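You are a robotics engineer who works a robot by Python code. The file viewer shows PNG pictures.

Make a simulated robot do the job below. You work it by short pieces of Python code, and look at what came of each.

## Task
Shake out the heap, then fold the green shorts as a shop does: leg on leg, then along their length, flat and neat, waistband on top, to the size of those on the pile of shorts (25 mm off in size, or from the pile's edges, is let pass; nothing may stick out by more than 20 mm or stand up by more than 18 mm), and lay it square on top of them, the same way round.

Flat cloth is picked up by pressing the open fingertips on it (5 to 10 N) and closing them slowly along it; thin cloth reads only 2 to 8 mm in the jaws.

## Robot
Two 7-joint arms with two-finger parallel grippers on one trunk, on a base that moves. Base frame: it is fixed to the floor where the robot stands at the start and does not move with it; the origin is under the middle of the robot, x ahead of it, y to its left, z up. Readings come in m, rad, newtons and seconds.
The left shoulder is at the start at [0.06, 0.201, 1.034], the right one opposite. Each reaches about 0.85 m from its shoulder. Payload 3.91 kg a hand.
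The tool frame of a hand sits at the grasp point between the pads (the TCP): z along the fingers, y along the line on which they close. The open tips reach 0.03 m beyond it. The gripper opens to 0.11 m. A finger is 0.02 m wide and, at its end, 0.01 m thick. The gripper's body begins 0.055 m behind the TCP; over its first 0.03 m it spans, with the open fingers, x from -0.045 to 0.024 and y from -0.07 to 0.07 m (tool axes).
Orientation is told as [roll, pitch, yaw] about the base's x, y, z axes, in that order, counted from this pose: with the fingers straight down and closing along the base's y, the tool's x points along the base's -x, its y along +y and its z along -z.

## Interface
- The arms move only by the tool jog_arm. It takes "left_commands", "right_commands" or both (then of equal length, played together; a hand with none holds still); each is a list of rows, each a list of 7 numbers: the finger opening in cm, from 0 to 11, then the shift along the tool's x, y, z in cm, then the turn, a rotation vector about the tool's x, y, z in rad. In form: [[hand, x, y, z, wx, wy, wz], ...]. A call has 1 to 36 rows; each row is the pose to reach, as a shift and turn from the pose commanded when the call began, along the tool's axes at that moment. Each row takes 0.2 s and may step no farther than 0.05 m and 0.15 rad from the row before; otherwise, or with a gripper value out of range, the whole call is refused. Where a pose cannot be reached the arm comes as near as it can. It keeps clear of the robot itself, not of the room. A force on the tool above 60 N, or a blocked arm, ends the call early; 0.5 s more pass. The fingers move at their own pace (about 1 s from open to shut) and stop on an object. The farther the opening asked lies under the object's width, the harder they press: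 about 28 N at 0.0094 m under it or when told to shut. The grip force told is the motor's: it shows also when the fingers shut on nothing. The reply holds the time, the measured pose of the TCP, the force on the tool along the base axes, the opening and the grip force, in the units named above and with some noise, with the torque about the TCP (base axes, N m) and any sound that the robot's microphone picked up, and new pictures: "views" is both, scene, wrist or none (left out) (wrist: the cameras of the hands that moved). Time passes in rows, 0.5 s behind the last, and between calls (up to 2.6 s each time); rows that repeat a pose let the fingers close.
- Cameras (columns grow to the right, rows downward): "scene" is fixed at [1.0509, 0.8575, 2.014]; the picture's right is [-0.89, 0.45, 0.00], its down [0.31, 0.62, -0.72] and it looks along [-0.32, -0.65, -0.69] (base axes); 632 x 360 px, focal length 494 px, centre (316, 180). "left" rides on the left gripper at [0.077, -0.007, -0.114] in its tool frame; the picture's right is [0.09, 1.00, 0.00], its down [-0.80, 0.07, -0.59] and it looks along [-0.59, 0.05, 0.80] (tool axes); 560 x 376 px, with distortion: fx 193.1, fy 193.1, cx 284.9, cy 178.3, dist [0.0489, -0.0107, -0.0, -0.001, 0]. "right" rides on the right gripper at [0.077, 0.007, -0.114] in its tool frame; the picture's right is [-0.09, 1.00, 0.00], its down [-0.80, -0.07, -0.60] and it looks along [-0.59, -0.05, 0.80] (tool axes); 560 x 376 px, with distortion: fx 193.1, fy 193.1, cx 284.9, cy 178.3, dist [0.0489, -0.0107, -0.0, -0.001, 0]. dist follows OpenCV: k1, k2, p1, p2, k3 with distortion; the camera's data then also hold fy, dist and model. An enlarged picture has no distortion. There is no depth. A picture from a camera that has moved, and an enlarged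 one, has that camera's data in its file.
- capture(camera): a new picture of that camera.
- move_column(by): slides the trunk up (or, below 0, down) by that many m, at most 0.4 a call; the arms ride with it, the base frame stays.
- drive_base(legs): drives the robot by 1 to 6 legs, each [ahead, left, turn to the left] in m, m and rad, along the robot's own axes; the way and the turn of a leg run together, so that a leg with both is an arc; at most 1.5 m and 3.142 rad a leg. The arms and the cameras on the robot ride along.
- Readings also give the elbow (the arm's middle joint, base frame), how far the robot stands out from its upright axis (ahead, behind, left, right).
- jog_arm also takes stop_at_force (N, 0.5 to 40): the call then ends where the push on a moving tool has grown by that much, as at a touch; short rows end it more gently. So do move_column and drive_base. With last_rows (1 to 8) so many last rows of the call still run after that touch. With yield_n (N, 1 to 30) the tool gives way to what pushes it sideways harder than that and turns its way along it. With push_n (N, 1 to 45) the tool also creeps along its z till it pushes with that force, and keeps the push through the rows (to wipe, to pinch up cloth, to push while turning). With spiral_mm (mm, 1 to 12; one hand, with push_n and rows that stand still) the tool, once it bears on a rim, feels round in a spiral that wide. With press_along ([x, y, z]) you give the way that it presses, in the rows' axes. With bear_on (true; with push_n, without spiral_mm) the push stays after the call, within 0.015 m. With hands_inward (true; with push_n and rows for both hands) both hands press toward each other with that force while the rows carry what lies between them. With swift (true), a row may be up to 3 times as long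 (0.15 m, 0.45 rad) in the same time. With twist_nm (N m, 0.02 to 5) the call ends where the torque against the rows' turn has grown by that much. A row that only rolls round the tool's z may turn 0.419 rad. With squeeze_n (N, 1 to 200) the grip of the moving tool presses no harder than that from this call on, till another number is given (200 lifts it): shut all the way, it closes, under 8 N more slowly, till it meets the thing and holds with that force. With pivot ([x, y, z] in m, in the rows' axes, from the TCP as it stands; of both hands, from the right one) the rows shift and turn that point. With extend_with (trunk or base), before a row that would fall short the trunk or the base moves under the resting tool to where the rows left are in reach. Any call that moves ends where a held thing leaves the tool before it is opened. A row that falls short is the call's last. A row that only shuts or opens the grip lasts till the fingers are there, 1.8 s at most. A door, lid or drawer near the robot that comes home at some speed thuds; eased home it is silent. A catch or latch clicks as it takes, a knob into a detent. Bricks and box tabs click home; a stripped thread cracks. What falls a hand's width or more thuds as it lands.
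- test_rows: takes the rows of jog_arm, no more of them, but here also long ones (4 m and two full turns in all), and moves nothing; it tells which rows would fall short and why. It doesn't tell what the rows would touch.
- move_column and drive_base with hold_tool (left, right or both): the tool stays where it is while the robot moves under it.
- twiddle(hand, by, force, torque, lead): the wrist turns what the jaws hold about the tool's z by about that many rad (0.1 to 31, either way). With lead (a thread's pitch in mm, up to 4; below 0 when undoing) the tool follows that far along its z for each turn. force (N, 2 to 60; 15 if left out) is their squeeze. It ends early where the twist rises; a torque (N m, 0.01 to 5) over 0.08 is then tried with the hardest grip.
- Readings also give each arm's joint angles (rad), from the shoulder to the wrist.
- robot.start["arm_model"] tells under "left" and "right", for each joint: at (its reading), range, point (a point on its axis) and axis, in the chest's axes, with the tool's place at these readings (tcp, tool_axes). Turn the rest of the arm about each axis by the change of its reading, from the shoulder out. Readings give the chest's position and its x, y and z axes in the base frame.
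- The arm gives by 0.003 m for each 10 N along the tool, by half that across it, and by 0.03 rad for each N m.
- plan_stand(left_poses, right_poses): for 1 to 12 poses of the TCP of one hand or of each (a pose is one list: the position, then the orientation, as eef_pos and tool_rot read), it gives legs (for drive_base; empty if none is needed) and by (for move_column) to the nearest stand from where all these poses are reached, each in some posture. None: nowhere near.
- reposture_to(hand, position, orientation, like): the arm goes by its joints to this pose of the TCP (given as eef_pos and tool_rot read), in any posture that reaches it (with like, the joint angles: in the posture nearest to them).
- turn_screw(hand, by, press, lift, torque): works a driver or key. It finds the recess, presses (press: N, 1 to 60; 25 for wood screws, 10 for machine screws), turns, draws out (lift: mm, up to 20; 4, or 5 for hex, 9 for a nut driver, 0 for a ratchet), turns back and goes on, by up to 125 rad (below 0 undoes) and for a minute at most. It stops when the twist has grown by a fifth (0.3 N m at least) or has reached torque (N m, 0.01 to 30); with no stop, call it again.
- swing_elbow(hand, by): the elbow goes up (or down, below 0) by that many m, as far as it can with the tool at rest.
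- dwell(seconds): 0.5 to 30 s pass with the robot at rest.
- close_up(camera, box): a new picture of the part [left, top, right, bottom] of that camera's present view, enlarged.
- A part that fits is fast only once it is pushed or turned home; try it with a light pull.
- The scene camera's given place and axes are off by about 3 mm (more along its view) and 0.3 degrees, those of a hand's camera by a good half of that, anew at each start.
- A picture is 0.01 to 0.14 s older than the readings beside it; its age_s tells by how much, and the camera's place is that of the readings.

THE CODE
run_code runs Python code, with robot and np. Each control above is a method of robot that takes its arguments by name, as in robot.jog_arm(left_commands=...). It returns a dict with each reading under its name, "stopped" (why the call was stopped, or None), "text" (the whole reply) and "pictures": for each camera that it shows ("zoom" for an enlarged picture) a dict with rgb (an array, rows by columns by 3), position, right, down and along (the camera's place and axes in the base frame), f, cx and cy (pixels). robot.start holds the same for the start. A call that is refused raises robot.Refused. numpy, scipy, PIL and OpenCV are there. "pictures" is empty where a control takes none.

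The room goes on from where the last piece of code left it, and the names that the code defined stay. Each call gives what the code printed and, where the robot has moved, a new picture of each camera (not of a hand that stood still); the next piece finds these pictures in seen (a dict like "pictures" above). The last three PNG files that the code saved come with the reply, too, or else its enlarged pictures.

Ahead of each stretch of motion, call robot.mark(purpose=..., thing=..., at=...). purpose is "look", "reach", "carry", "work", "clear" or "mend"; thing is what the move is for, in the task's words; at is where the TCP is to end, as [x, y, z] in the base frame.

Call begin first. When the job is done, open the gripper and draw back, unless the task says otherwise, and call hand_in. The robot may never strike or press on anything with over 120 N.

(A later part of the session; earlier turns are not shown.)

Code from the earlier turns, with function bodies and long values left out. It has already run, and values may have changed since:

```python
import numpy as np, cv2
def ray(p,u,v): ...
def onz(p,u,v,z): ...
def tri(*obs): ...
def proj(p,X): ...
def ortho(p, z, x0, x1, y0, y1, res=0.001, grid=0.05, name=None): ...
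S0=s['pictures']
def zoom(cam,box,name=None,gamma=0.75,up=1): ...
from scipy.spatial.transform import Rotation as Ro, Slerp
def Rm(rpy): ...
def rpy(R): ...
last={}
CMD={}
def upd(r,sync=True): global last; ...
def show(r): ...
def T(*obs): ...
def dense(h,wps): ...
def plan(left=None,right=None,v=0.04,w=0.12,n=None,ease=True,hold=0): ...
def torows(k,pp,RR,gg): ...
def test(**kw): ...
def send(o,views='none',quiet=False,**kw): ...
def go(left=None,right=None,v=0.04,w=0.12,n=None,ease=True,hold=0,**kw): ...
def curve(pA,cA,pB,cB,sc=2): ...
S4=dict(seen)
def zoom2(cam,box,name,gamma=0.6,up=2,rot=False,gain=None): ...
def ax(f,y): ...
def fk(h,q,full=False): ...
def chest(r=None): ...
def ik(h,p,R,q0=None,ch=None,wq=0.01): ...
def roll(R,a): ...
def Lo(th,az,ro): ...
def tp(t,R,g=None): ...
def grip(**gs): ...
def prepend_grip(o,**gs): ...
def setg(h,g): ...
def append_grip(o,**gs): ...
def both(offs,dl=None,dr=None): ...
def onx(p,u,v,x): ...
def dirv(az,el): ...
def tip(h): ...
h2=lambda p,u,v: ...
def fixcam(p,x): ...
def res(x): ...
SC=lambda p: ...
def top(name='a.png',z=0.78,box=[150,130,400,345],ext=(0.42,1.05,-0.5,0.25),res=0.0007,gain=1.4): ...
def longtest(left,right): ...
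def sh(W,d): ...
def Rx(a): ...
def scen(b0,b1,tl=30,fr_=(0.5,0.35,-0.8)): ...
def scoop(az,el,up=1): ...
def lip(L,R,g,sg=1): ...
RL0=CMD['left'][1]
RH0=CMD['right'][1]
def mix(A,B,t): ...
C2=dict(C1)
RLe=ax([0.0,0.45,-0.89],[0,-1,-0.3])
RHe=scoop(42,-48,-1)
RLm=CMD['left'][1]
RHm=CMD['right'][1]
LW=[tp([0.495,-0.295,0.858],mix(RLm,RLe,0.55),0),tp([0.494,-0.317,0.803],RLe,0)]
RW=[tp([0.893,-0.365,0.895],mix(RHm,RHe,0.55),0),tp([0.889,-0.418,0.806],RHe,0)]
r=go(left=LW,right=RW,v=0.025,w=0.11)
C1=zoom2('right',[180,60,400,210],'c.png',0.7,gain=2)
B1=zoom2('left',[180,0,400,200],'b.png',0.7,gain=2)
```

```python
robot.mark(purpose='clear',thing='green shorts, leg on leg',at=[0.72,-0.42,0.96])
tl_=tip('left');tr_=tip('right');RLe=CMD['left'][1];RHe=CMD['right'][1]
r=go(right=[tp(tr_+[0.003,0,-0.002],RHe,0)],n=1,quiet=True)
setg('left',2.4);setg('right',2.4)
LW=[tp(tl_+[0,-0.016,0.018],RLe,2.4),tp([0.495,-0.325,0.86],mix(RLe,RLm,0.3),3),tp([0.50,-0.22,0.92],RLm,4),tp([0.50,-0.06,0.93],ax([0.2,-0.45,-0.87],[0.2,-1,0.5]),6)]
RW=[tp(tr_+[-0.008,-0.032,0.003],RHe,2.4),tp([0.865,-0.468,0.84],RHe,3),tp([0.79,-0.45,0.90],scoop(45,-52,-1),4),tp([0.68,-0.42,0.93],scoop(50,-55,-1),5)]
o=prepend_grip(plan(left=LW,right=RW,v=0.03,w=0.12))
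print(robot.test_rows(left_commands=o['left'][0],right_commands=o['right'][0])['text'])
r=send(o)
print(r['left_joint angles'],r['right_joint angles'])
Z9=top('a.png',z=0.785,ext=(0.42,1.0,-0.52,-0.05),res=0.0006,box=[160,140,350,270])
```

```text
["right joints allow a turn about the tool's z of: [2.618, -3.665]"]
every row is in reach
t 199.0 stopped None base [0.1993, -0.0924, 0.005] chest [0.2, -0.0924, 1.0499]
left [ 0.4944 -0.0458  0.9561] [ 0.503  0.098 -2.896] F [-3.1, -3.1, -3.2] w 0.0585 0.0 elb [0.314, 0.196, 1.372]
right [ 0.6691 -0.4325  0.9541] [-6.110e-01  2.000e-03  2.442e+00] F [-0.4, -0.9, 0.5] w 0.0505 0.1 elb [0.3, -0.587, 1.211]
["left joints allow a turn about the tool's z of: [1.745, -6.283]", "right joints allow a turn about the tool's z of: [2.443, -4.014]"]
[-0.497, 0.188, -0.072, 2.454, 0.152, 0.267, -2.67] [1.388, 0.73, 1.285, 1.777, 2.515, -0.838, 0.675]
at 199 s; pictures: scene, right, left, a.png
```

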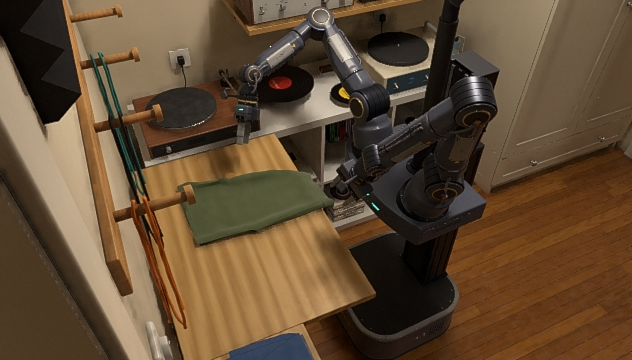

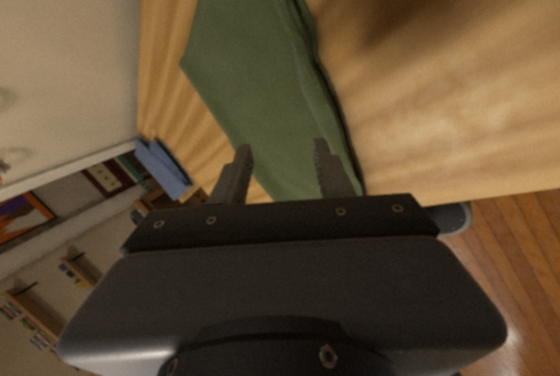

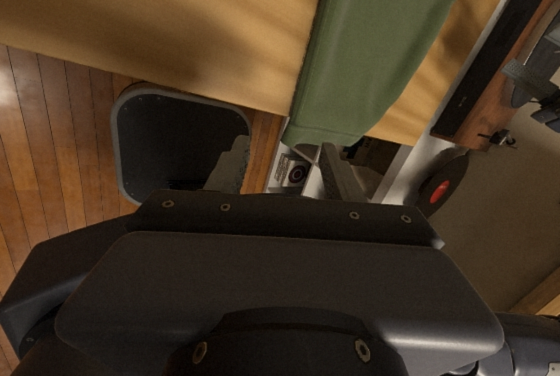

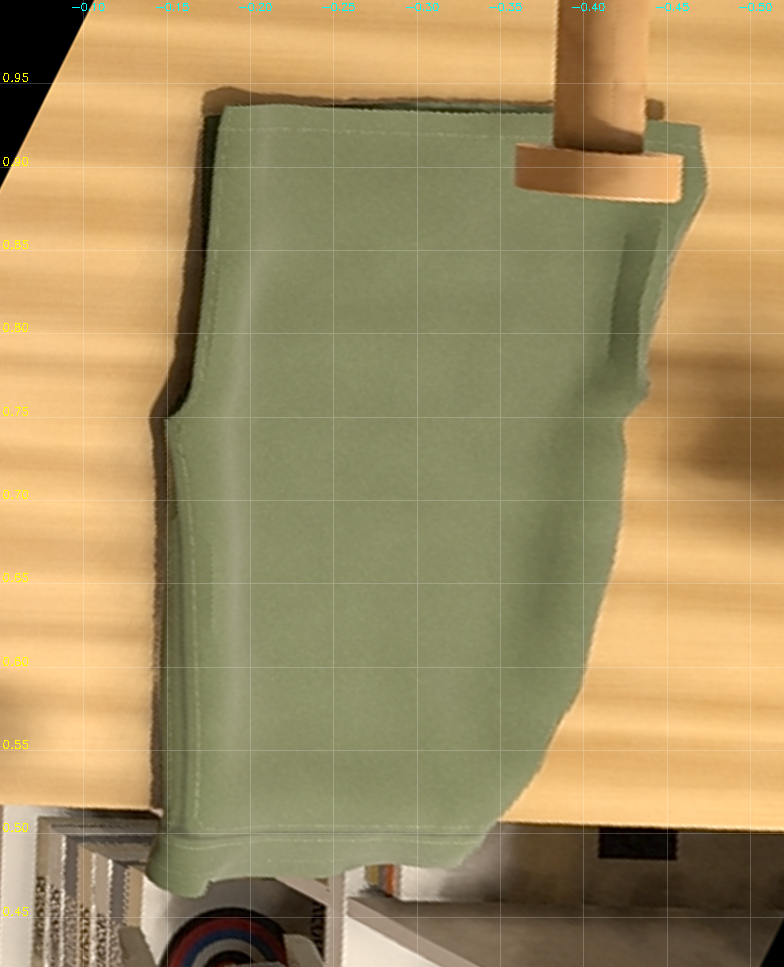

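```python
S10=dict(seen)
C1=zoom2('right',[250,0,400,200],'c.png',0.7,gain=1.8)
B1=zoom2('left',[265,85,385,170],'b.png',0.7,gain=2)
A1=SC(zoom2('scene',[260,160,350,220],'a.png',0.7,gain=1.7))
```

```text
at 199 s; pictures: c.png, b.png, a.png
```

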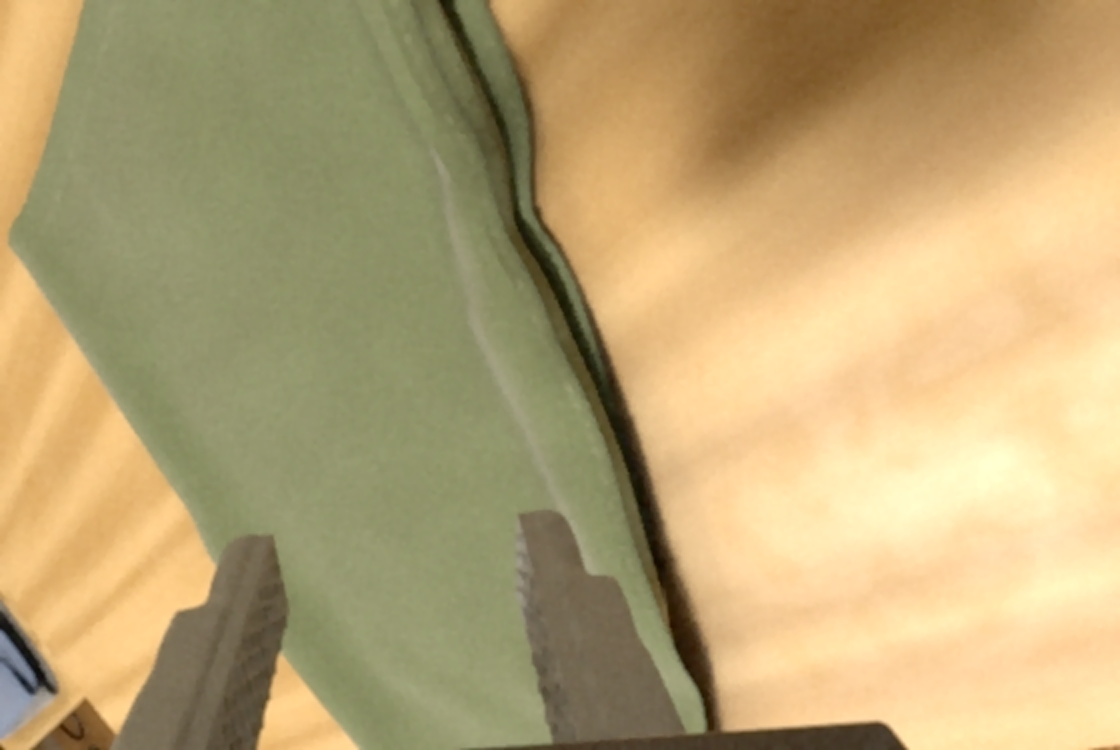

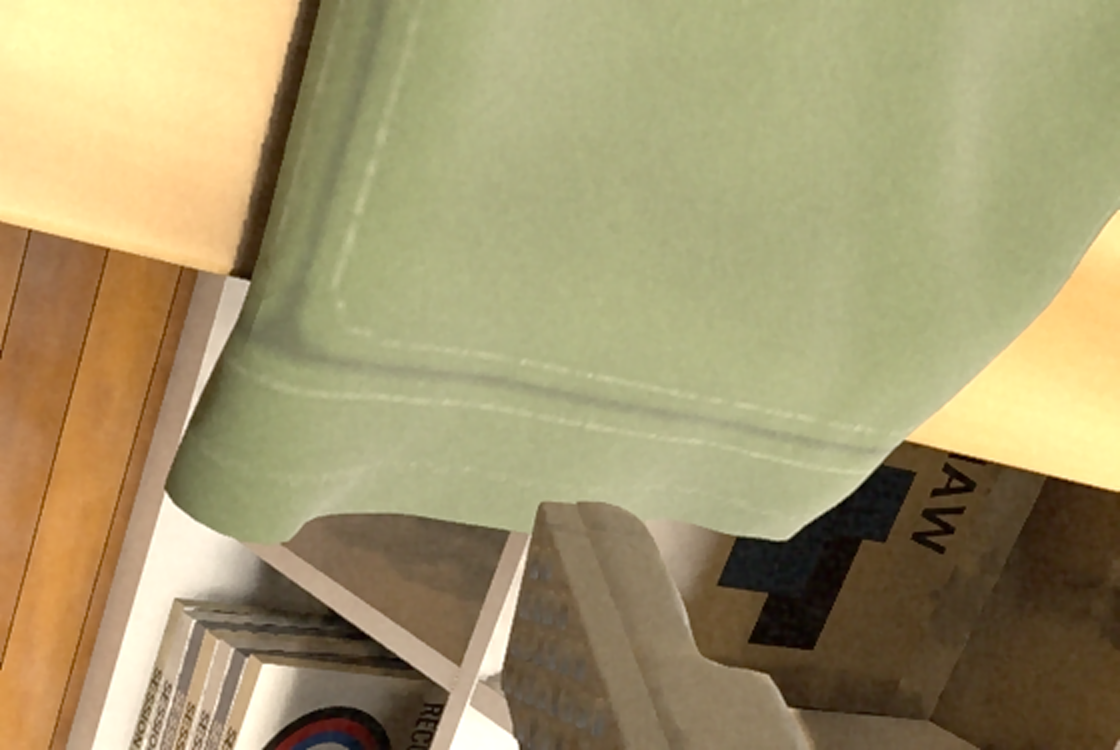

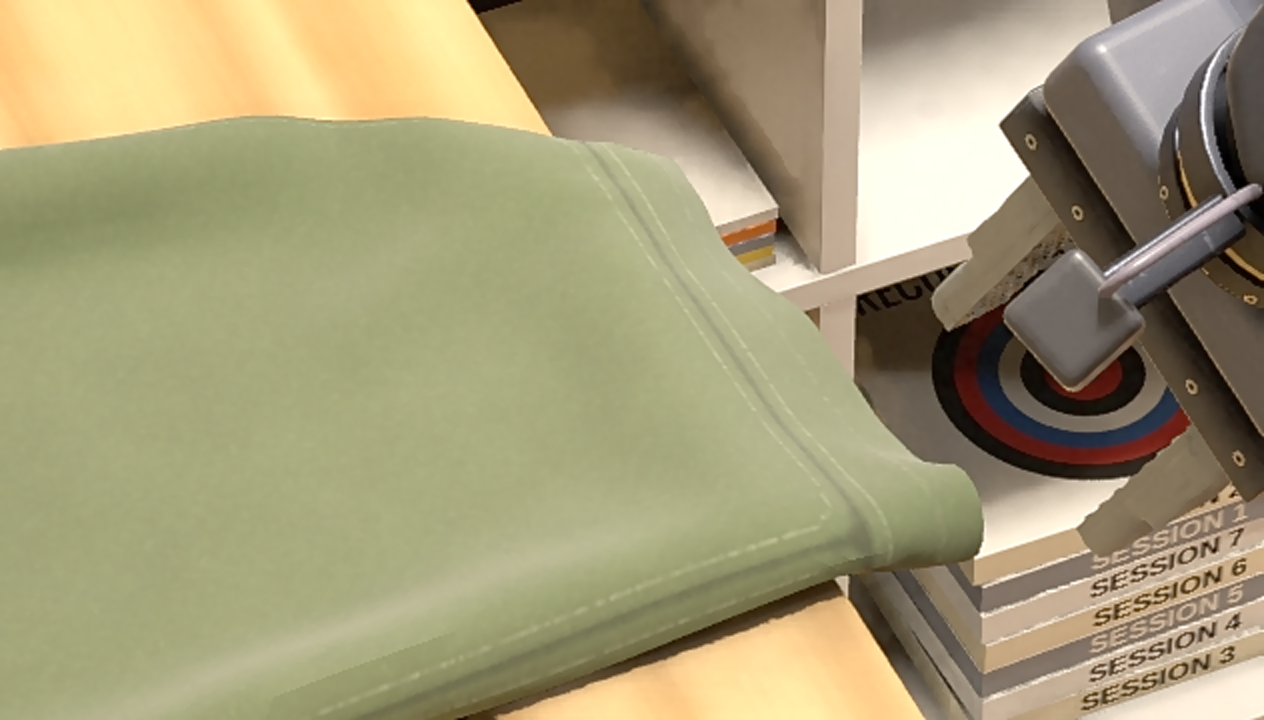

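```python
print('outer corner',T((B1,790,540),(A1,675,160)))
print('outer seam',T((B1,880,452),(A1,595,143)))
print('junction',T((B1,295,345),(A1,855,530)),T((B1,340,305),(A1,828,515)))
print('dip',T((B1,310,520),(A1,920,463)))
print('top of loop',T((B1,275,542),(A1,958,466)))
print('loop bottom',T((B1,168,490),(A1,975,555)))
print('table edge',onz(B1,0,222/2,0.777),onz(B1,225/2,273/2,0.777),onz(B1,910/2,440/2,0.777),onz(B1,1119/2,490/2,0.777))
print('crotch',tri((C1,10/2,240/2),(Z9,*proj(Z9,[0.749,-0.149,0.785])[0])))
```

```text
outer corner (array([ 0.4704, -0.3363,  0.7719]), [0.0027, 0.0027])
outer seam (array([ 0.4975, -0.3375,  0.7873]), [0.0012, 0.0012])
junction (array([ 0.4947, -0.1727,  0.7711]), [0.0009, 0.0009]) (array([ 0.5062, -0.1681,  0.7877]), [0.0013, 0.0013])
dip (array([ 0.4504, -0.2138,  0.739 ]), [0.0001, 0.0001])
top of loop (array([ 0.4507, -0.1905,  0.7597]), [0.0, 0.0])
loop bottom (array([ 0.4541, -0.1724,  0.7405]), [0.0001, 0.0001])
table edge [ 0.50775558 -0.10319117  0.777     ] [ 0.50669481 -0.14985732  0.777     ] [ 0.49904954 -0.36260712  0.777     ] [ 0.4957071  -0.46274925  0.777     ]
crotch (array([ 0.82775508, -0.18330046,  0.81204872]), [0.089, 0.089])
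at 199 s; pictures: none, as the robot has not moved
```

```python
def side(h,az,el,phi,sg=1):
    # fingers point inward; phi = angle of the cloth's (former) top normal, 0 up, 90 towards +x, 180 down
    f=dirv(-az if h=='left' else az,el);n=np.array([np.sin(np.radians(phi)),0,np.cos(np.radians(phi))])
    return ax(f,sg*n)
fold=[((0.489,0.783),55,-25,-10),((0.47,0.87),62,-22,25),((0.40,0.97),68,-18,42),((0.325,1.005),72,-15,55),((0.45,1.05),78,-18,90),((0.58,1.0),82,-24,125),((0.665,0.90),85,-30,155),((0.693,0.815),88,-33,175)]
for base in ((0.05,-0.14),(0.08,-0.14),(0.02,-0.16)):
  for sg in (1,-1):
    d=np.array(base)-np.array(last['chest position'][:2])
    L=sh([tp([x,-0.175,z],side('left',az,el,ph),0) for (x,z),az,el,ph in fold],d)
    R=sh([tp([x,-0.318,z],side('right',az,el,ph,sg),0) for (x,z),az,el,ph in fold],d)
    pre=[]
    if sg==1: 
        pre=[(np.array([0.62,-0.38,0.95]),roll(CMD['right'][1],-1.6),5)]
    else: pre=[(np.array([0.62,-0.38,0.95]),CMD['right'][1],5)]
    print(base,sg,longtest([(np.array([0.55,-0.03,0.93]),CMD['left'][1],5)]+L,pre+R))
    if base==(0.05,-0.14):
      for h,W in (('left',L),('right',pre+R)):
        q=None
        if h=='left' and sg==-1: continue
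        for w_ in W:
            q,e,pts=ik(h,w_[0],w_[1],q);print('  ',h,q.round(2),round(e,3),(pts[3]+[d[0],d[1],0]).round(2),(pts[5]+[d[0],d[1],0]).round(2))
```

```text
(0.05, -0.14) 1 left hand would fall short: row 5 (row 5: joint 4 at its end (1 is at the shoulder); short by 0.011 m and 0.035 rad; another posture of the arm reaches the last pose; with extend_with the robot looks for a place from which the rows are in reach)
   left [ 0.23  1.21  0.23  2.13 -0.69 -0.83 -2.38] 0.0 [0.42 0.17 1.14] [ 0.37 -0.    0.88]
   left [ 0.5   1.04  0.58  2.26 -0.7  -0.52 -1.94] 0.0 [0.36 0.25 1.16] [0.37 0.02 0.96]
   left [ 0.72  0.82  0.97  2.49 -0.6  -0.37 -1.65] 0.0 [0.29 0.29 1.21] [0.32 0.03 1.04]
   left [ 0.92  0.83  1.27  2.62 -0.43 -0.25 -1.55] 0.01 [0.26 0.33 1.2 ] [0.27 0.04 1.07]
   left [ 0.86  0.87  1.35  2.17 -0.1   0.24 -1.23] 0.0 [0.28 0.32 1.19] [0.4  0.04 1.12]
   left [ 0.55  0.99  1.01  1.64 -0.02  0.58 -0.85] 0.0 [0.35 0.26 1.17] [0.55 0.04 1.1 ]
   left [ 0.33  1.22  0.75  1.18  0.    0.8  -0.48] 0.0 [0.41 0.2  1.12] [0.65 0.03 1.02]
   left [ 0.24  1.43  0.62  0.88  0.03  0.93 -0.22] 0.0 [0.43 0.15 1.07] [0.69 0.02 0.94]
   right [ 1.53  0.92  1.59  2.03  2.13 -0.91 -0.52] 0.0 [ 0.12 -0.66  1.15] [ 0.39 -0.52  1.12]
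   right [ 1.64  1.76  1.32  2.03  1.76 -0.66 -2.63] 0.0 [ 0.09 -0.63  0.88] [ 0.37 -0.49  0.88]
   right [ 1.61  1.57  1.46  2.1   2.08 -0.73 -2.15] 0.0 [ 0.09 -0.66  0.93] [ 0.37 -0.51  0.96]
   right [ 1.76  1.43  1.73  2.26  2.41 -0.87 -1.89] 0.0 [ 0.04 -0.67  0.98] [ 0.32 -0.53  1.04]
   right [ 1.99  1.43  1.88  2.38  2.65 -1.01 -1.76] 0.0 [-0.03 -0.64  0.99] [ 0.25 -0.53  1.07]
   right [ 1.51  1.12  1.73  1.97  2.83 -0.98 -1.26] 0.0 [ 0.13 -0.68  1.08] [ 0.4  -0.54  1.12]
   right [ 1.06  1.12  1.37  1.47  2.82 -1.11 -0.83] 0.0 [ 0.26 -0.64  1.1 ] [ 0.55 -0.53  1.1 ]
   right [ 0.75  1.28  1.12  1.01  2.78 -1.25 -0.49] 0.0 [ 0.34 -0.58  1.06] [ 0.65 -0.52  1.02]
   right [ 0.61  1.46  0.99  0.68  2.77 -1.35 -0.26] 0.0 [ 0.38 -0.53  1.02] [ 0.69 -0.51  0.94]
(0.05, -0.14) -1 left hand would fall short: row 5 (row 5: joint 4 at its end (1 is at the shoulder); short by 0.011 m and 0.035 rad; another posture of the arm reaches the last pose; with extend_with the robot looks for a place from which the rows are in reach)
   right [ 1.48  0.62  1.34  2.03  2.53 -0.67  0.77] 0.0 [ 0.13 -0.62  1.24] [ 0.39 -0.52  1.12]
   right [ 1.52  1.46  1.09  2.03  2.2  -0.34  0.22] 0.0 [ 0.13 -0.67  0.97] [ 0.37 -0.49  0.88]
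   right [ 1.55  1.28  1.25  2.1   2.56 -0.49  0.61] 0.0 [ 0.12 -0.68  1.03] [ 0.37 -0.51  0.96]
   right [ 1.79  1.13  1.55  2.26  2.83 -0.7   0.84] 0.0 [ 0.04 -0.67  1.08] [ 0.32 -0.53  1.04]
   right [ 2.04  1.25  1.8   2.38  2.83 -0.93  1.16] 0.0 [-0.04 -0.65  1.05] [ 0.25 -0.53  1.07]
   right [ 1.51  1.12  1.73  1.97  2.83 -0.98  1.88] 0.0 [ 0.13 -0.68  1.08] [ 0.4  -0.54  1.12]
   right [ 1.06  1.12  1.37  1.47  2.82 -1.11  2.31] 0.0 [ 0.26 -0.64  1.1 ] [ 0.55 -0.53  1.1 ]
   right [ 0.75  1.28  1.12  1.01  2.78 -1.25  2.65] 0.0 [ 0.34 -0.58  1.06] [ 0.65 -0.52  1.02]
   right [ 0.61  1.46  0.99  0.68  2.77 -1.35  2.88] 0.0 [ 0.38 -0.53  1.02] [ 0.69 -0.51  0.94]
(0.08, -0.14) 1 left hand would fall short: row 5, 6 (row 5: joint 4 at its end (1 is at the shoulder); short by 0.05 m and 0.14 rad; another posture of the arm reaches the last pose; with extend_with the robot looks for a place from which the rows are in reach)
(0.08, -0.14) -1 left hand would fall short: row 5, 6 (row 5: joint 4 at its end (1 is at the shoulder); short by 0.05 m and 0.14 rad; another posture of the arm reaches the last pose; with extend_with the robot looks for a place from which the rows are in reach)
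(0.02, -0.16) 1 every row is in reach
(0.02, -0.16) -1 every row is in reach
at 199 s; pictures: scene
```

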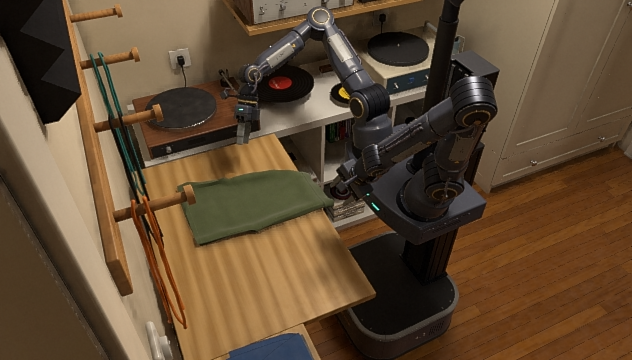

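```python
sc0=SC(S0['scene'])
print('shelf front',tri((sc0,467,80),(S4['right'],85,160)))
for z in (0.74,0.77): print(z,'machine',onz(sc0,386,96,z).round(3),onz(sc0,460,76,z).round(3),'front edge',onz(sc0,322,120,z).round(3),onz(sc0,467,79,z).round(3))
o_,d_=ray(sc0,386,78)
for y in (-0.66,-0.70,-0.74): print((o_+d_*(y-o_[1])/d_[1]).round(3))
fold=[((0.489,0.783),55,-25,-10),((0.47,0.87),62,-22,25),((0.40,0.97),68,-18,42),((0.33,1.005),74,-15,55),((0.45,1.05),78,-18,90),((0.58,1.0),80,-24,125),((0.665,0.90),80,-30,155),((0.693,0.815),80,-33,175)]
for base in ((0.03,-0.06),):
  for sg in (-1,):
    d=np.array(base)-np.array(last['chest position'][:2])
    L=sh([tp([x,-0.175,z],side('left',az,el,ph),0) for (x,z),az,el,ph in fold],d)
    R=sh([tp([x,-0.318,z],side('right',az,el,ph,sg),0) for (x,z),az,el,ph in fold],d)
    print(base,sg,longtest(L,R))
    for h,W in (('left',L),('right',R)):
        q=None
        for w_ in W:
            q,e,pts=ik(h,w_[0],w_[1],q);print('  ',h,q.round(2),round(e,3),(pts[3]+[d[0],d[1],0]).round(2),(pts[5]+[d[0],d[1],0]).round(2))
```

```text
shelf front (array([-0.94086707, -1.1103039 ,  0.21865952]), [0.1156, 0.1156])
0.74 machine [-0.079 -0.667  0.74 ] [-0.485 -0.651  0.74 ] front edge [ 0.262 -0.636  0.74 ] [-0.498 -0.616  0.74 ]
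0.77 machine [-0.052 -0.631  0.77 ] [-0.449 -0.616  0.77 ] front edge [ 0.28  -0.601  0.77 ] [-0.462 -0.581  0.77 ]
[-0.062 -0.66   0.843]
[-0.091 -0.7    0.812]
[-0.121 -0.74   0.781]
(0.03, -0.06) -1 every row is in reach
   left [-0.01  1.29  0.26  1.99 -0.47 -0.83 -2.37] 0.0 [0.41 0.17 1.14] [ 0.37 -0.    0.88]
   left [ 0.22  1.14  0.57  2.12 -0.43 -0.58 -2.03] 0.0 [0.39 0.25 1.16] [0.37 0.02 0.96]
   left [ 0.31  0.91  0.84  2.35 -0.27 -0.51 -1.81] 0.0 [0.34 0.29 1.22] [0.32 0.03 1.04]
   left [ 0.39  0.88  1.02  2.5  -0.18 -0.53 -1.65] 0.0 [0.33 0.31 1.22] [0.27 0.04 1.07]
   left [ 0.49  0.88  1.13  2.05  0.12  0.08 -1.36] 0.0 [0.32 0.33 1.21] [0.4  0.04 1.12]
   left [ 0.25  1.    0.81  1.53  0.21  0.45 -0.94] 0.0 [0.36 0.27 1.2 ] [0.54 0.04 1.1 ]
   left [ 0.09  1.24  0.55  1.1   0.26  0.65 -0.51] 0.0 [0.41 0.21 1.14] [0.63 0.03 1.02]
   left [ 0.03  1.45  0.43  0.84  0.32  0.72 -0.2 ] 0.0 [0.42 0.17 1.09] [0.66 0.02 0.94]
   right [ 1.6   1.5   1.24  1.82  2.37 -0.64  0.02] 0.0 [ 0.08 -0.59  0.96] [ 0.37 -0.49  0.88]
   right [ 1.61  1.28  1.32  1.87  2.68 -0.76  0.45] 0.0 [ 0.08 -0.6   1.03] [ 0.37 -0.51  0.96]
   right [ 1.82  1.18  1.59  2.01  2.83 -0.98  0.79] 0.0 [ 0.01 -0.59  1.07] [ 0.32 -0.53  1.04]
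   right [ 1.98  1.29  1.79  2.08  2.83 -1.22  1.11] 0.0 [-0.04 -0.57  1.04] [ 0.27 -0.54  1.07]
   right [ 1.53  1.16  1.73  1.72  2.83 -1.24  1.8 ] 0.0 [ 0.1  -0.6   1.07] [ 0.4  -0.54  1.12]
   right [ 1.09  1.16  1.42  1.24  2.79 -1.32  2.25] 0.0 [ 0.23 -0.56  1.08] [ 0.54 -0.53  1.1 ]
   right [ 0.79  1.32  1.18  0.79  2.73 -1.4   2.62] 0.0 [ 0.32 -0.51  1.05] [ 0.63 -0.52  1.02]
   right [ 0.65  1.49  1.08  0.47  2.7  -1.45  2.87] 0.0 [ 0.36 -0.46  1.01] [ 0.66 -0.51  0.94]
at 199 s; pictures: scene
```

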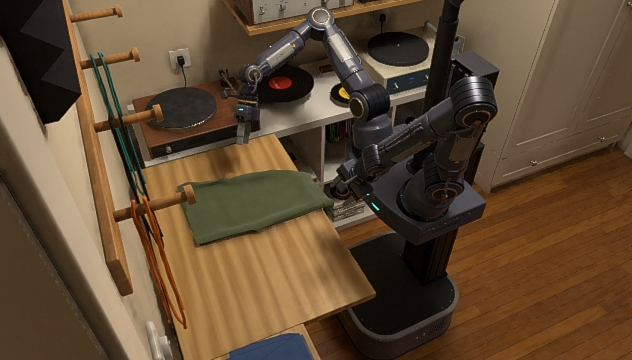

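```python
robot.mark(purpose='reach',thing='waistband of the green shorts',at=[0.47,-0.335,0.79])
r=robot.drive_base(legs=[[-0.168,0.02,0]]);upd(r);show(r)
RLg=side('left',55,-24,-8);RRg=side('right',55,-24,-8,-1)
gl=np.array([0.489,-0.177,0.775]);gr=np.array([0.486,-0.316,0.775])
pl=gl-0.055*dirv(-55,0);pr=gr-0.055*dirv(55,0)
LW=[tp([0.42,-0.09,0.86],mix(CMD['left'][1],RLg,0.65),7),tp(pl,RLg,7.5)]
RW=[tp([0.445,-0.385,0.88],mix(CMD['right'][1],RRg,0.6),7),tp(pr,RRg,7.5)]
test(left=LW,right=RW,v=0.03)
r=go(left=LW,right=RW,v=0.03)
print(r['left_joint angles'],r['right_joint angles'])
C1=zoom2('right',[190,50,380,200],'c.png',0.7,gain=1.8)
B1=zoom2('left',[190,50,380,200],'b.png',0.7,gain=2)
```

```text
t 200.6 stopped None base [0.0317, -0.0734, -0.002] chest [0.0341, -0.0731, 1.05]
left [ 0.329  -0.026   0.9562] [ 0.503  0.098 -2.894] F [-2.7, -2.9, -3.1] w 0.0585 0.0 elb [0.147, 0.215, 1.372]
right [ 0.5029 -0.4128  0.9543] [-0.609  0.     2.443] F [-0.6, -0.9, 0.5] w 0.0505 0.1 elb [0.133, -0.568, 1.211]
9 rows: every row is in reach
t 202.8 stopped None base [0.0317, -0.0733, -0.002] chest [0.0334, -0.073, 1.05]
left [ 0.4407 -0.1099  0.7875] [ 1.15   0.12  -2.587] F [-3.1, -3.3, -1.5] w 0.0745 0.2 elb [0.399, 0.267, 1.08]
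right [ 0.4379 -0.383   0.7875] [-1.152  0.122  2.587] F [-0.9, -1.7, 0.7] w 0.0736 0.0 elb [0.03, -0.588, 0.944]
["left joints allow a turn about the tool's z of: [2.094, -6.283]", "right joints allow a turn about the tool's z of: [3.316, -3.142]"]
[0.368, 1.347, 0.407, 2.143, -0.569, -0.806, -2.642] [1.754, 1.548, 1.288, 1.831, 2.374, -0.766, -0.042]
at 203 s; pictures: scene, right, left, c.png, b.png
```

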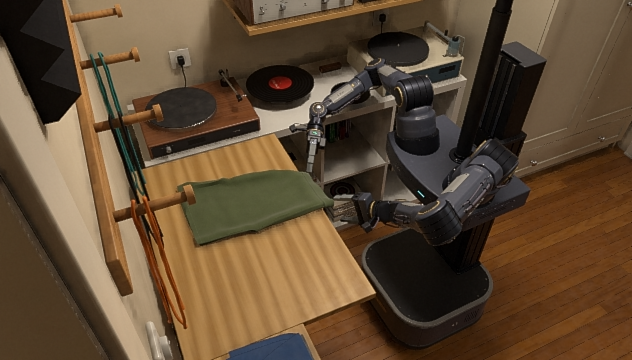

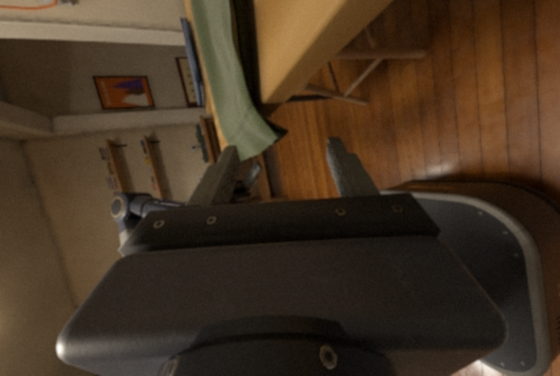

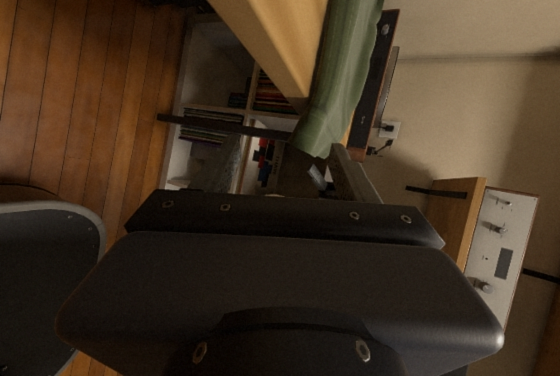

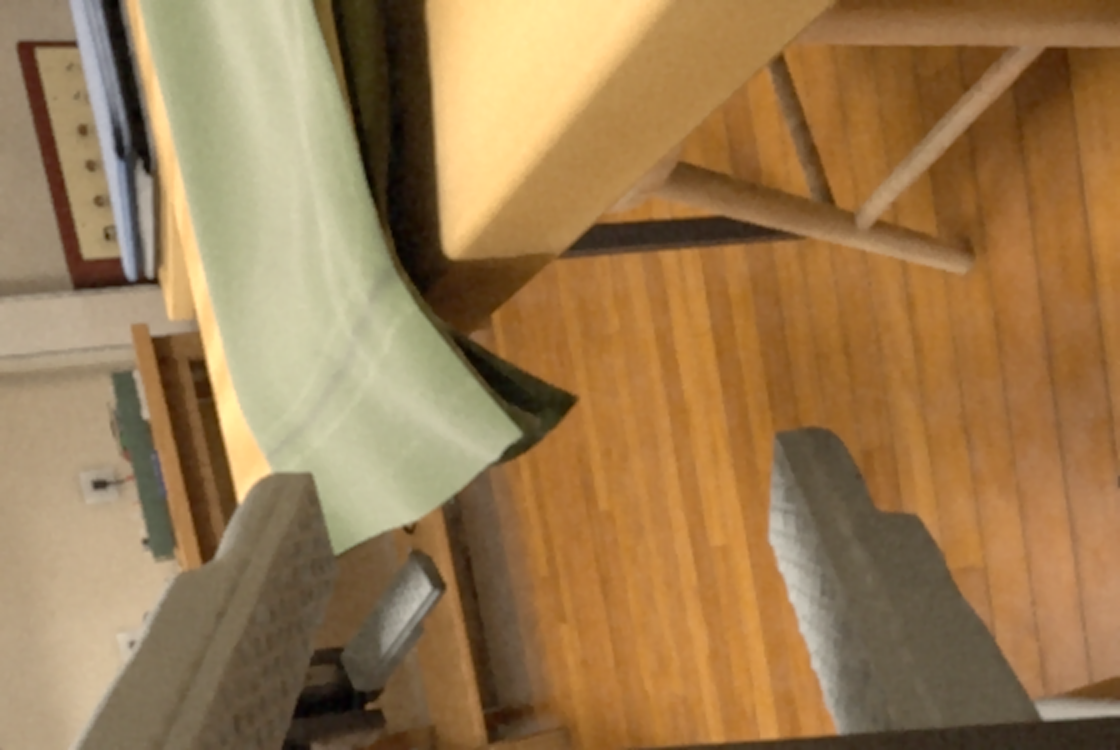

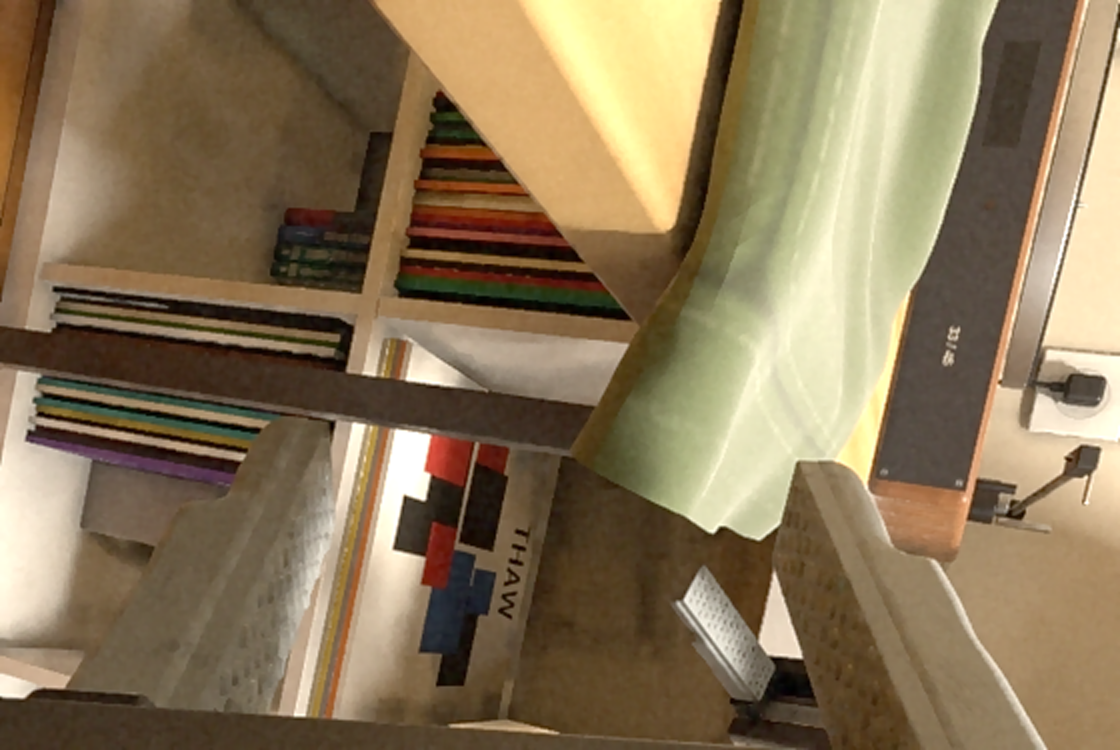

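```python
def ony(p,u,v,y):
    o,d=ray(p,u/2,v/2);return (o+d*(y-o[1])/d[1]).round(4)
print('R top corner',ony(C1,522,435,-0.335),'R bottom corner',ony(C1,578,400,-0.33),'seam',ony(C1,400,275,-0.338))
print('L bottom end',ony(B1,575,455,-0.155),'L top end',ony(B1,715,530,-0.17),'L seam',ony(B1,770,335,-0.17))
print('R top corner tri',T((C1,522,435),(A1,675,160)))
def onplane(p,u,v,z): return onz(p,u/2,v/2,z).round(4)
print('edge',onplane(C1,475,255,0.777),onplane(C1,680,0,0.777),onplane(B1,665,228,0.777),onplane(B1,520,0,0.777))
```

```text
R top corner [ 0.468  -0.335   0.7708] R bottom corner [ 0.474  -0.33    0.7558] seam [ 0.4985 -0.338   0.7888]
L bottom end [ 0.4657 -0.155   0.7675] L top end [ 0.4574 -0.17    0.7932] L seam [ 0.4954 -0.17    0.7959]
R top corner tri (array([ 0.47  , -0.3351,  0.7702]), [0.0021, 0.0021])
edge [ 0.4983 -0.346   0.777 ] [ 0.4967 -0.4216  0.777 ] [ 0.5077 -0.1527  0.777 ] [ 0.5084 -0.0866  0.777 ]
at 203 s; pictures: none, as the robot has not moved
```

```python
gl=np.array([0.489,-0.184,0.777]);gr=np.array([0.484,-0.303,0.773])
r=go(left=[tp(gl,RLg,7.5)],right=[tp(gr,RRg,7.5)],v=0.02,quiet=True)
o=plan(left=[tp(gl+[0,0.002,0.009],RLg,0)],right=[tp(gr+[0,-0.003,0.012],RRg,0)],n=3)
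for h in o:
    for row in o[h][0]: row[0]=0.
    o[h][0].append(list(o[h][0][-1]));o[h][0].append(list(o[h][0][-1]))
r=send(o)
C1=zoom2('right',[190,50,380,200],'c.png',0.7,gain=1.8)
B1=zoom2('left',[190,50,380,200],'b.png',0.7,gain=2)
```

```text
["left joints allow a turn about the tool's z of: [2.094, -6.283]", "right joints allow a turn about the tool's z of: [3.316, -3.316]"]
t 205.4 stopped None base [0.0317, -0.0733, -0.002] chest [0.0335, -0.0731, 1.05]
left [ 0.472  -0.1595  0.799 ] [ 1.145  0.12  -2.588] F [-2.9, -3.8, -1.7] w 0.0055 28.3 elb [0.416, 0.21, 1.104]
right [ 0.4678 -0.3278  0.7978] [-1.152  0.124  2.587] F [-0.3, -1.1, 1.5] w 0.0063 28.0 elb [0.077, -0.596, 0.951]
["left joints allow a turn about the tool's z of: [2.094, -6.283]", "right joints allow a turn about the tool's z of: [3.316, -3.316]"]
at 205 s; pictures: scene, right, left, c.png, b.png
```

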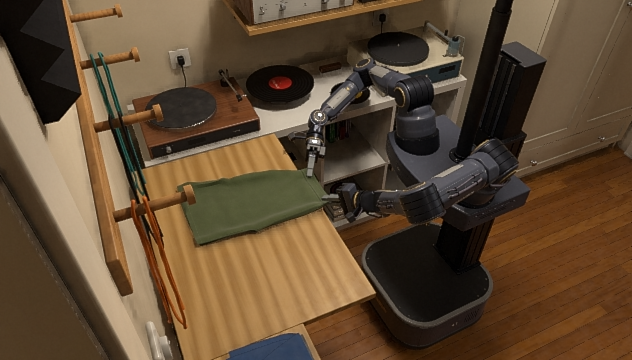

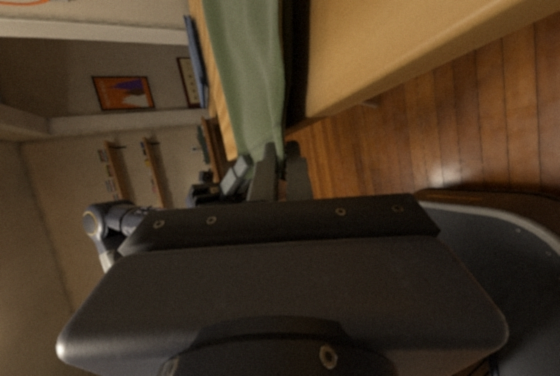

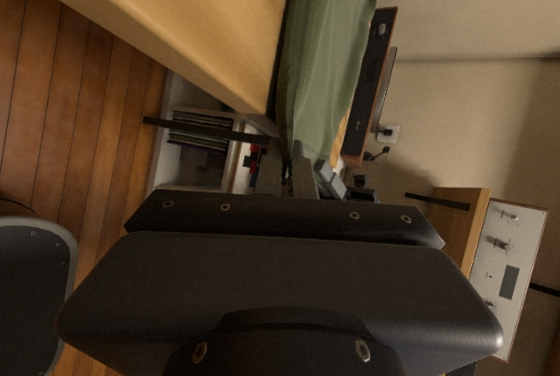

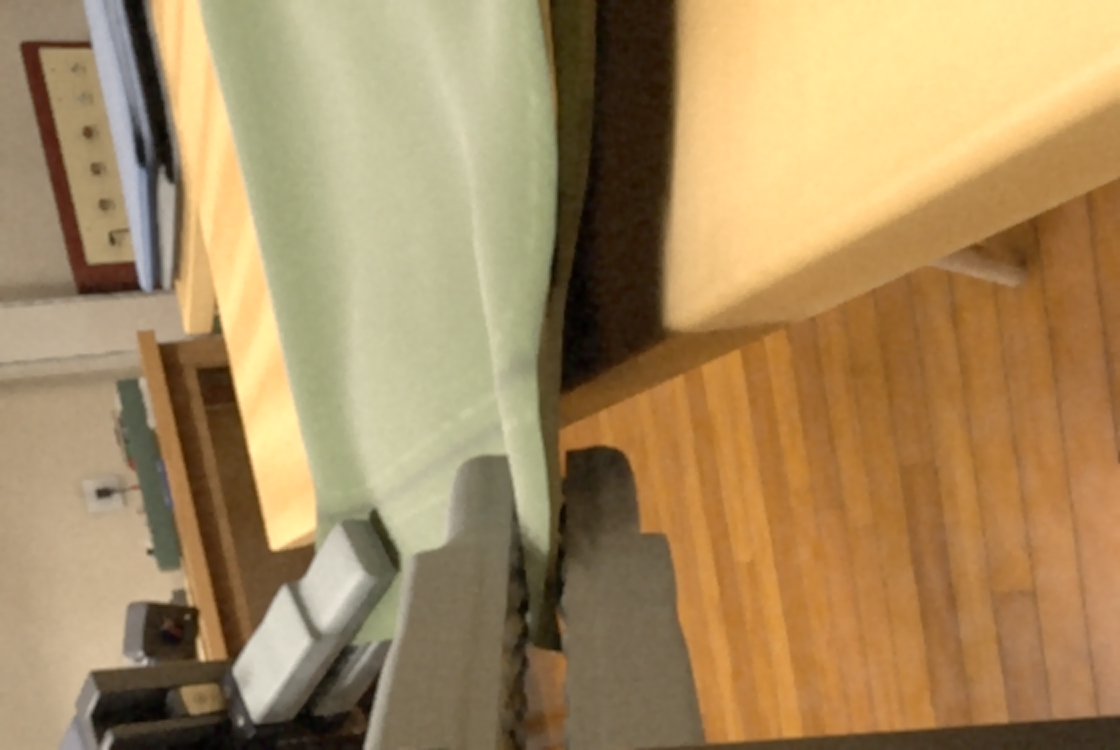

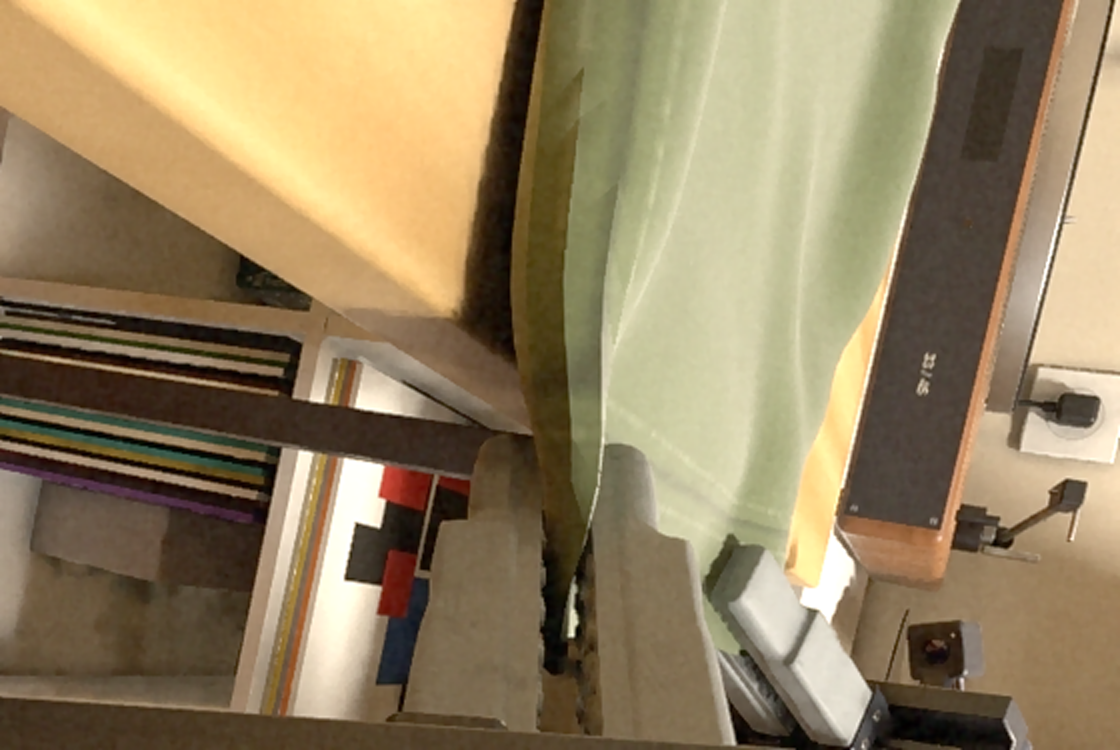

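```python
def foldW(seq,yl=-0.182,yr=-0.306):
    L=[tp([x+0.003,yl,z],side('left',az,el,ph),0) for (x,z),az,el,ph in seq]
    R=[tp([x-0.002,yr,z],side('right',az,el,ph,-1),0) for (x,z),az,el,ph in seq]
    return L,R
robot.mark(purpose='work',thing='green shorts: fold along their length',at=[0.69,-0.33,0.83])
L,R=foldW([((0.462,0.86),60,-22,20),((0.40,0.945),66,-20,38),((0.345,0.99),72,-20,50)])
test(left=L,right=R,v=0.03)
r=go(left=L,right=R,v=0.03)
print(r['left_joint angles'],r['right_joint angles'])
Z=top('a.png',z=0.785,ext=(0.35,0.9,-0.52,-0.05),res=0.0006,box=[200,120,380,250])
A1=SC(zoom2('scene',[220,100,400,240],'b.png',0.7,gain=1.7))
```

```text
11 rows: every row is in reach
t 208.2 stopped None base [0.0317, -0.0733, -0.002] chest [0.033, -0.0729, 1.0496]
left [ 0.3381 -0.1553  1.0002] [ 1.077 -0.752 -2.477] F [-3.1, -4.6, -1.7] w 0.0053 27.9 elb [0.331, 0.299, 1.218]
right [ 0.3331 -0.3318  1.0003] [-1.084 -0.749  2.48 ] F [-0.5, 0.1, 0.4] w 0.0062 27.6 elb [-0.02, -0.5871, 0.989]
["left joints allow a turn about the tool's z of: [3.316, -6.283]", "right joints allow a turn about the tool's z of: [1.92, -4.887]"]
[0.401, 0.876, 1.052, 2.48, 0.059, -0.482, -1.937] [1.913, 1.421, 1.888, 2.18, 2.58, -1.169, 1.286]
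at 208 s; pictures: scene, right, left, a.png, b.png
```

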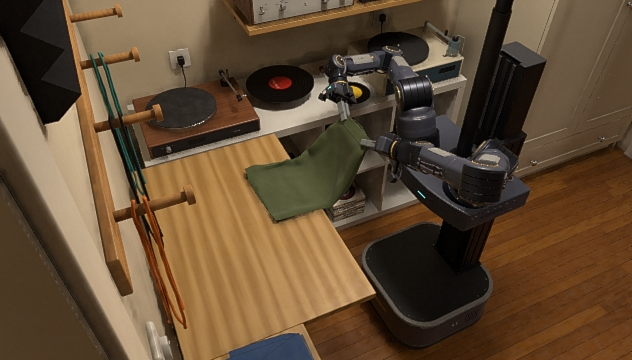

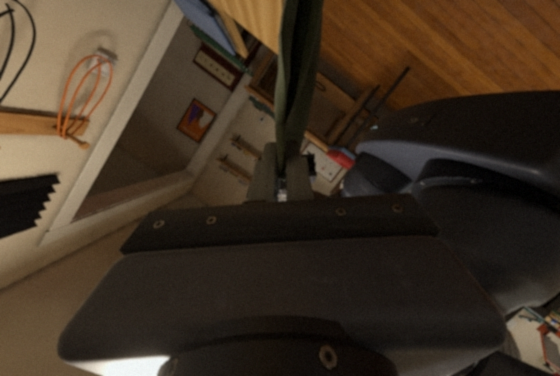

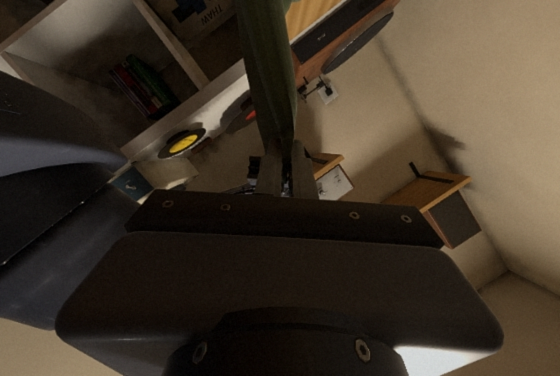

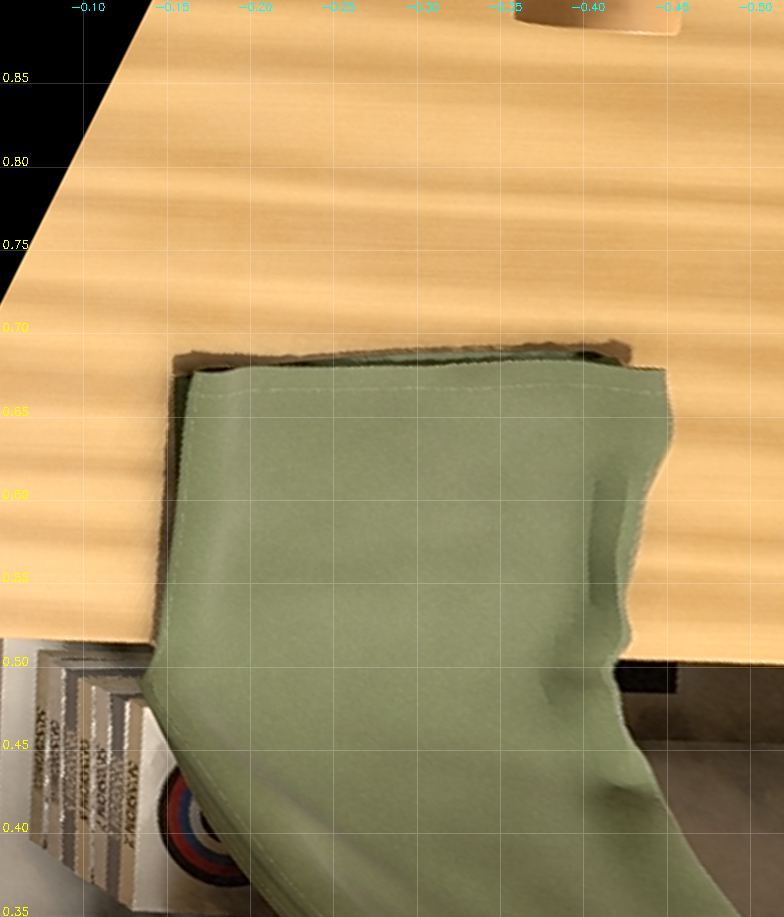

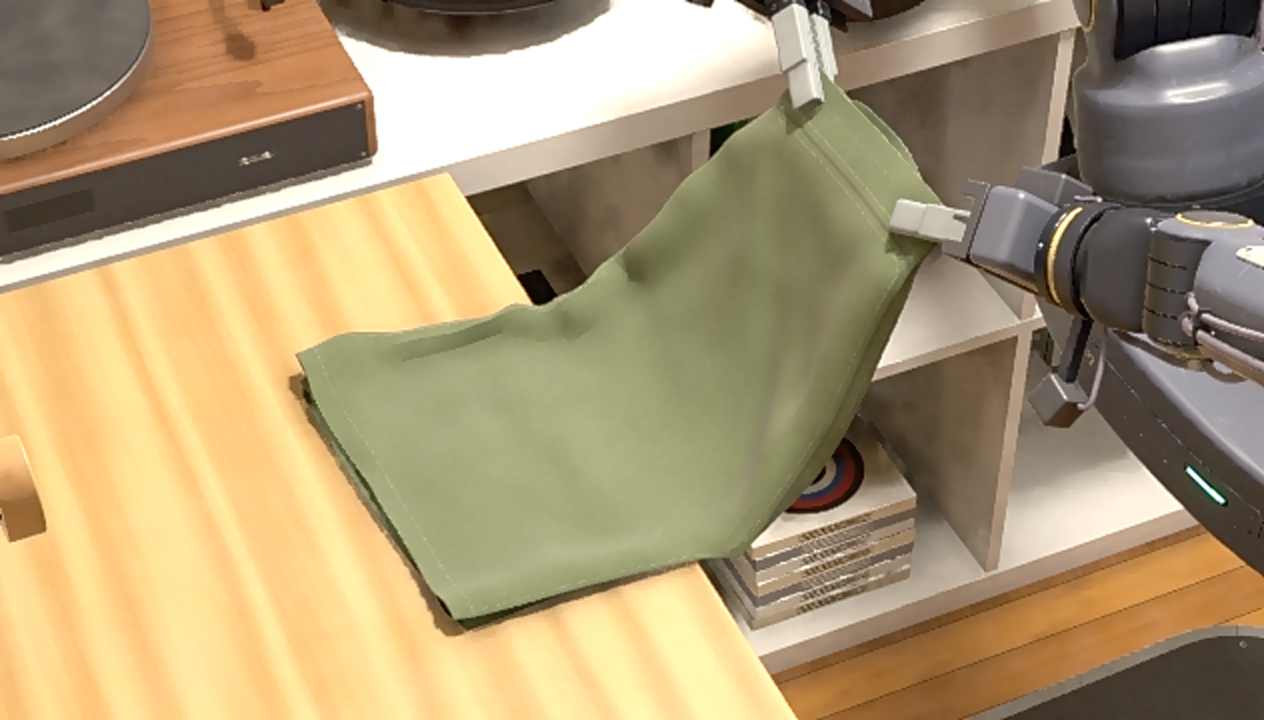

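```python
seq=[((0.331,1.003),74,-19,54),((0.39,1.035),77,-18,70),((0.47,1.043),80,-19,92),((0.58,0.995),83,-24,125),((0.655,0.895),85,-29,152),((0.682,0.835),86,-32,170)]
ys=[0,0.003,0.007,0.012,0.016,0.018]
L,R=foldW(seq)
L=[(w[0]+[0,y,0],w[1],0) for w,y in zip(L,ys)];R=[(w[0]+[0,y,0],w[1],0) for w,y in zip(R,ys)]
test(left=L,right=R,v=0.032)
r=go(left=L,right=R,v=0.032)
print(r['left_joint angles'],r['right_joint angles'])
Z=top('a.png',z=0.79,ext=(0.38,0.82,-0.52,-0.05),res=0.0006,box=[200,120,380,250])
A1=SC(zoom2('scene',[230,130,370,240],'b.png',0.7,gain=1.7))
```

```text
19 rows: every row is in reach
t 212.8 stopped None base [0.0317, -0.0733, -0.002] chest [0.035, -0.073, 1.0499]
left [ 0.6815 -0.1423  0.8528] [-1.009 -0.178 -0.049] F [-0.8, -6.9, -0.1] w 0.0053 27.5 elb [0.423, 0.158, 1.11]
right [ 0.6783 -0.3092  0.8529] [ 1.009 -0.178  0.047] F [-0.5, 5.9, 1.4] w 0.0062 28.0 elb [0.355, -0.481, 1.002]
["left joints allow a turn about the tool's z of: [2.967, -3.665]", "right joints allow a turn about the tool's z of: [0.175, -5.934]"]
[0.017, 1.374, 0.302, 0.862, 0.485, 0.888, -0.435] [0.679, 1.496, 1.281, 0.656, 2.522, -1.454, 2.854]
at 213 s; pictures: scene, right, left, a.png, b.png
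```

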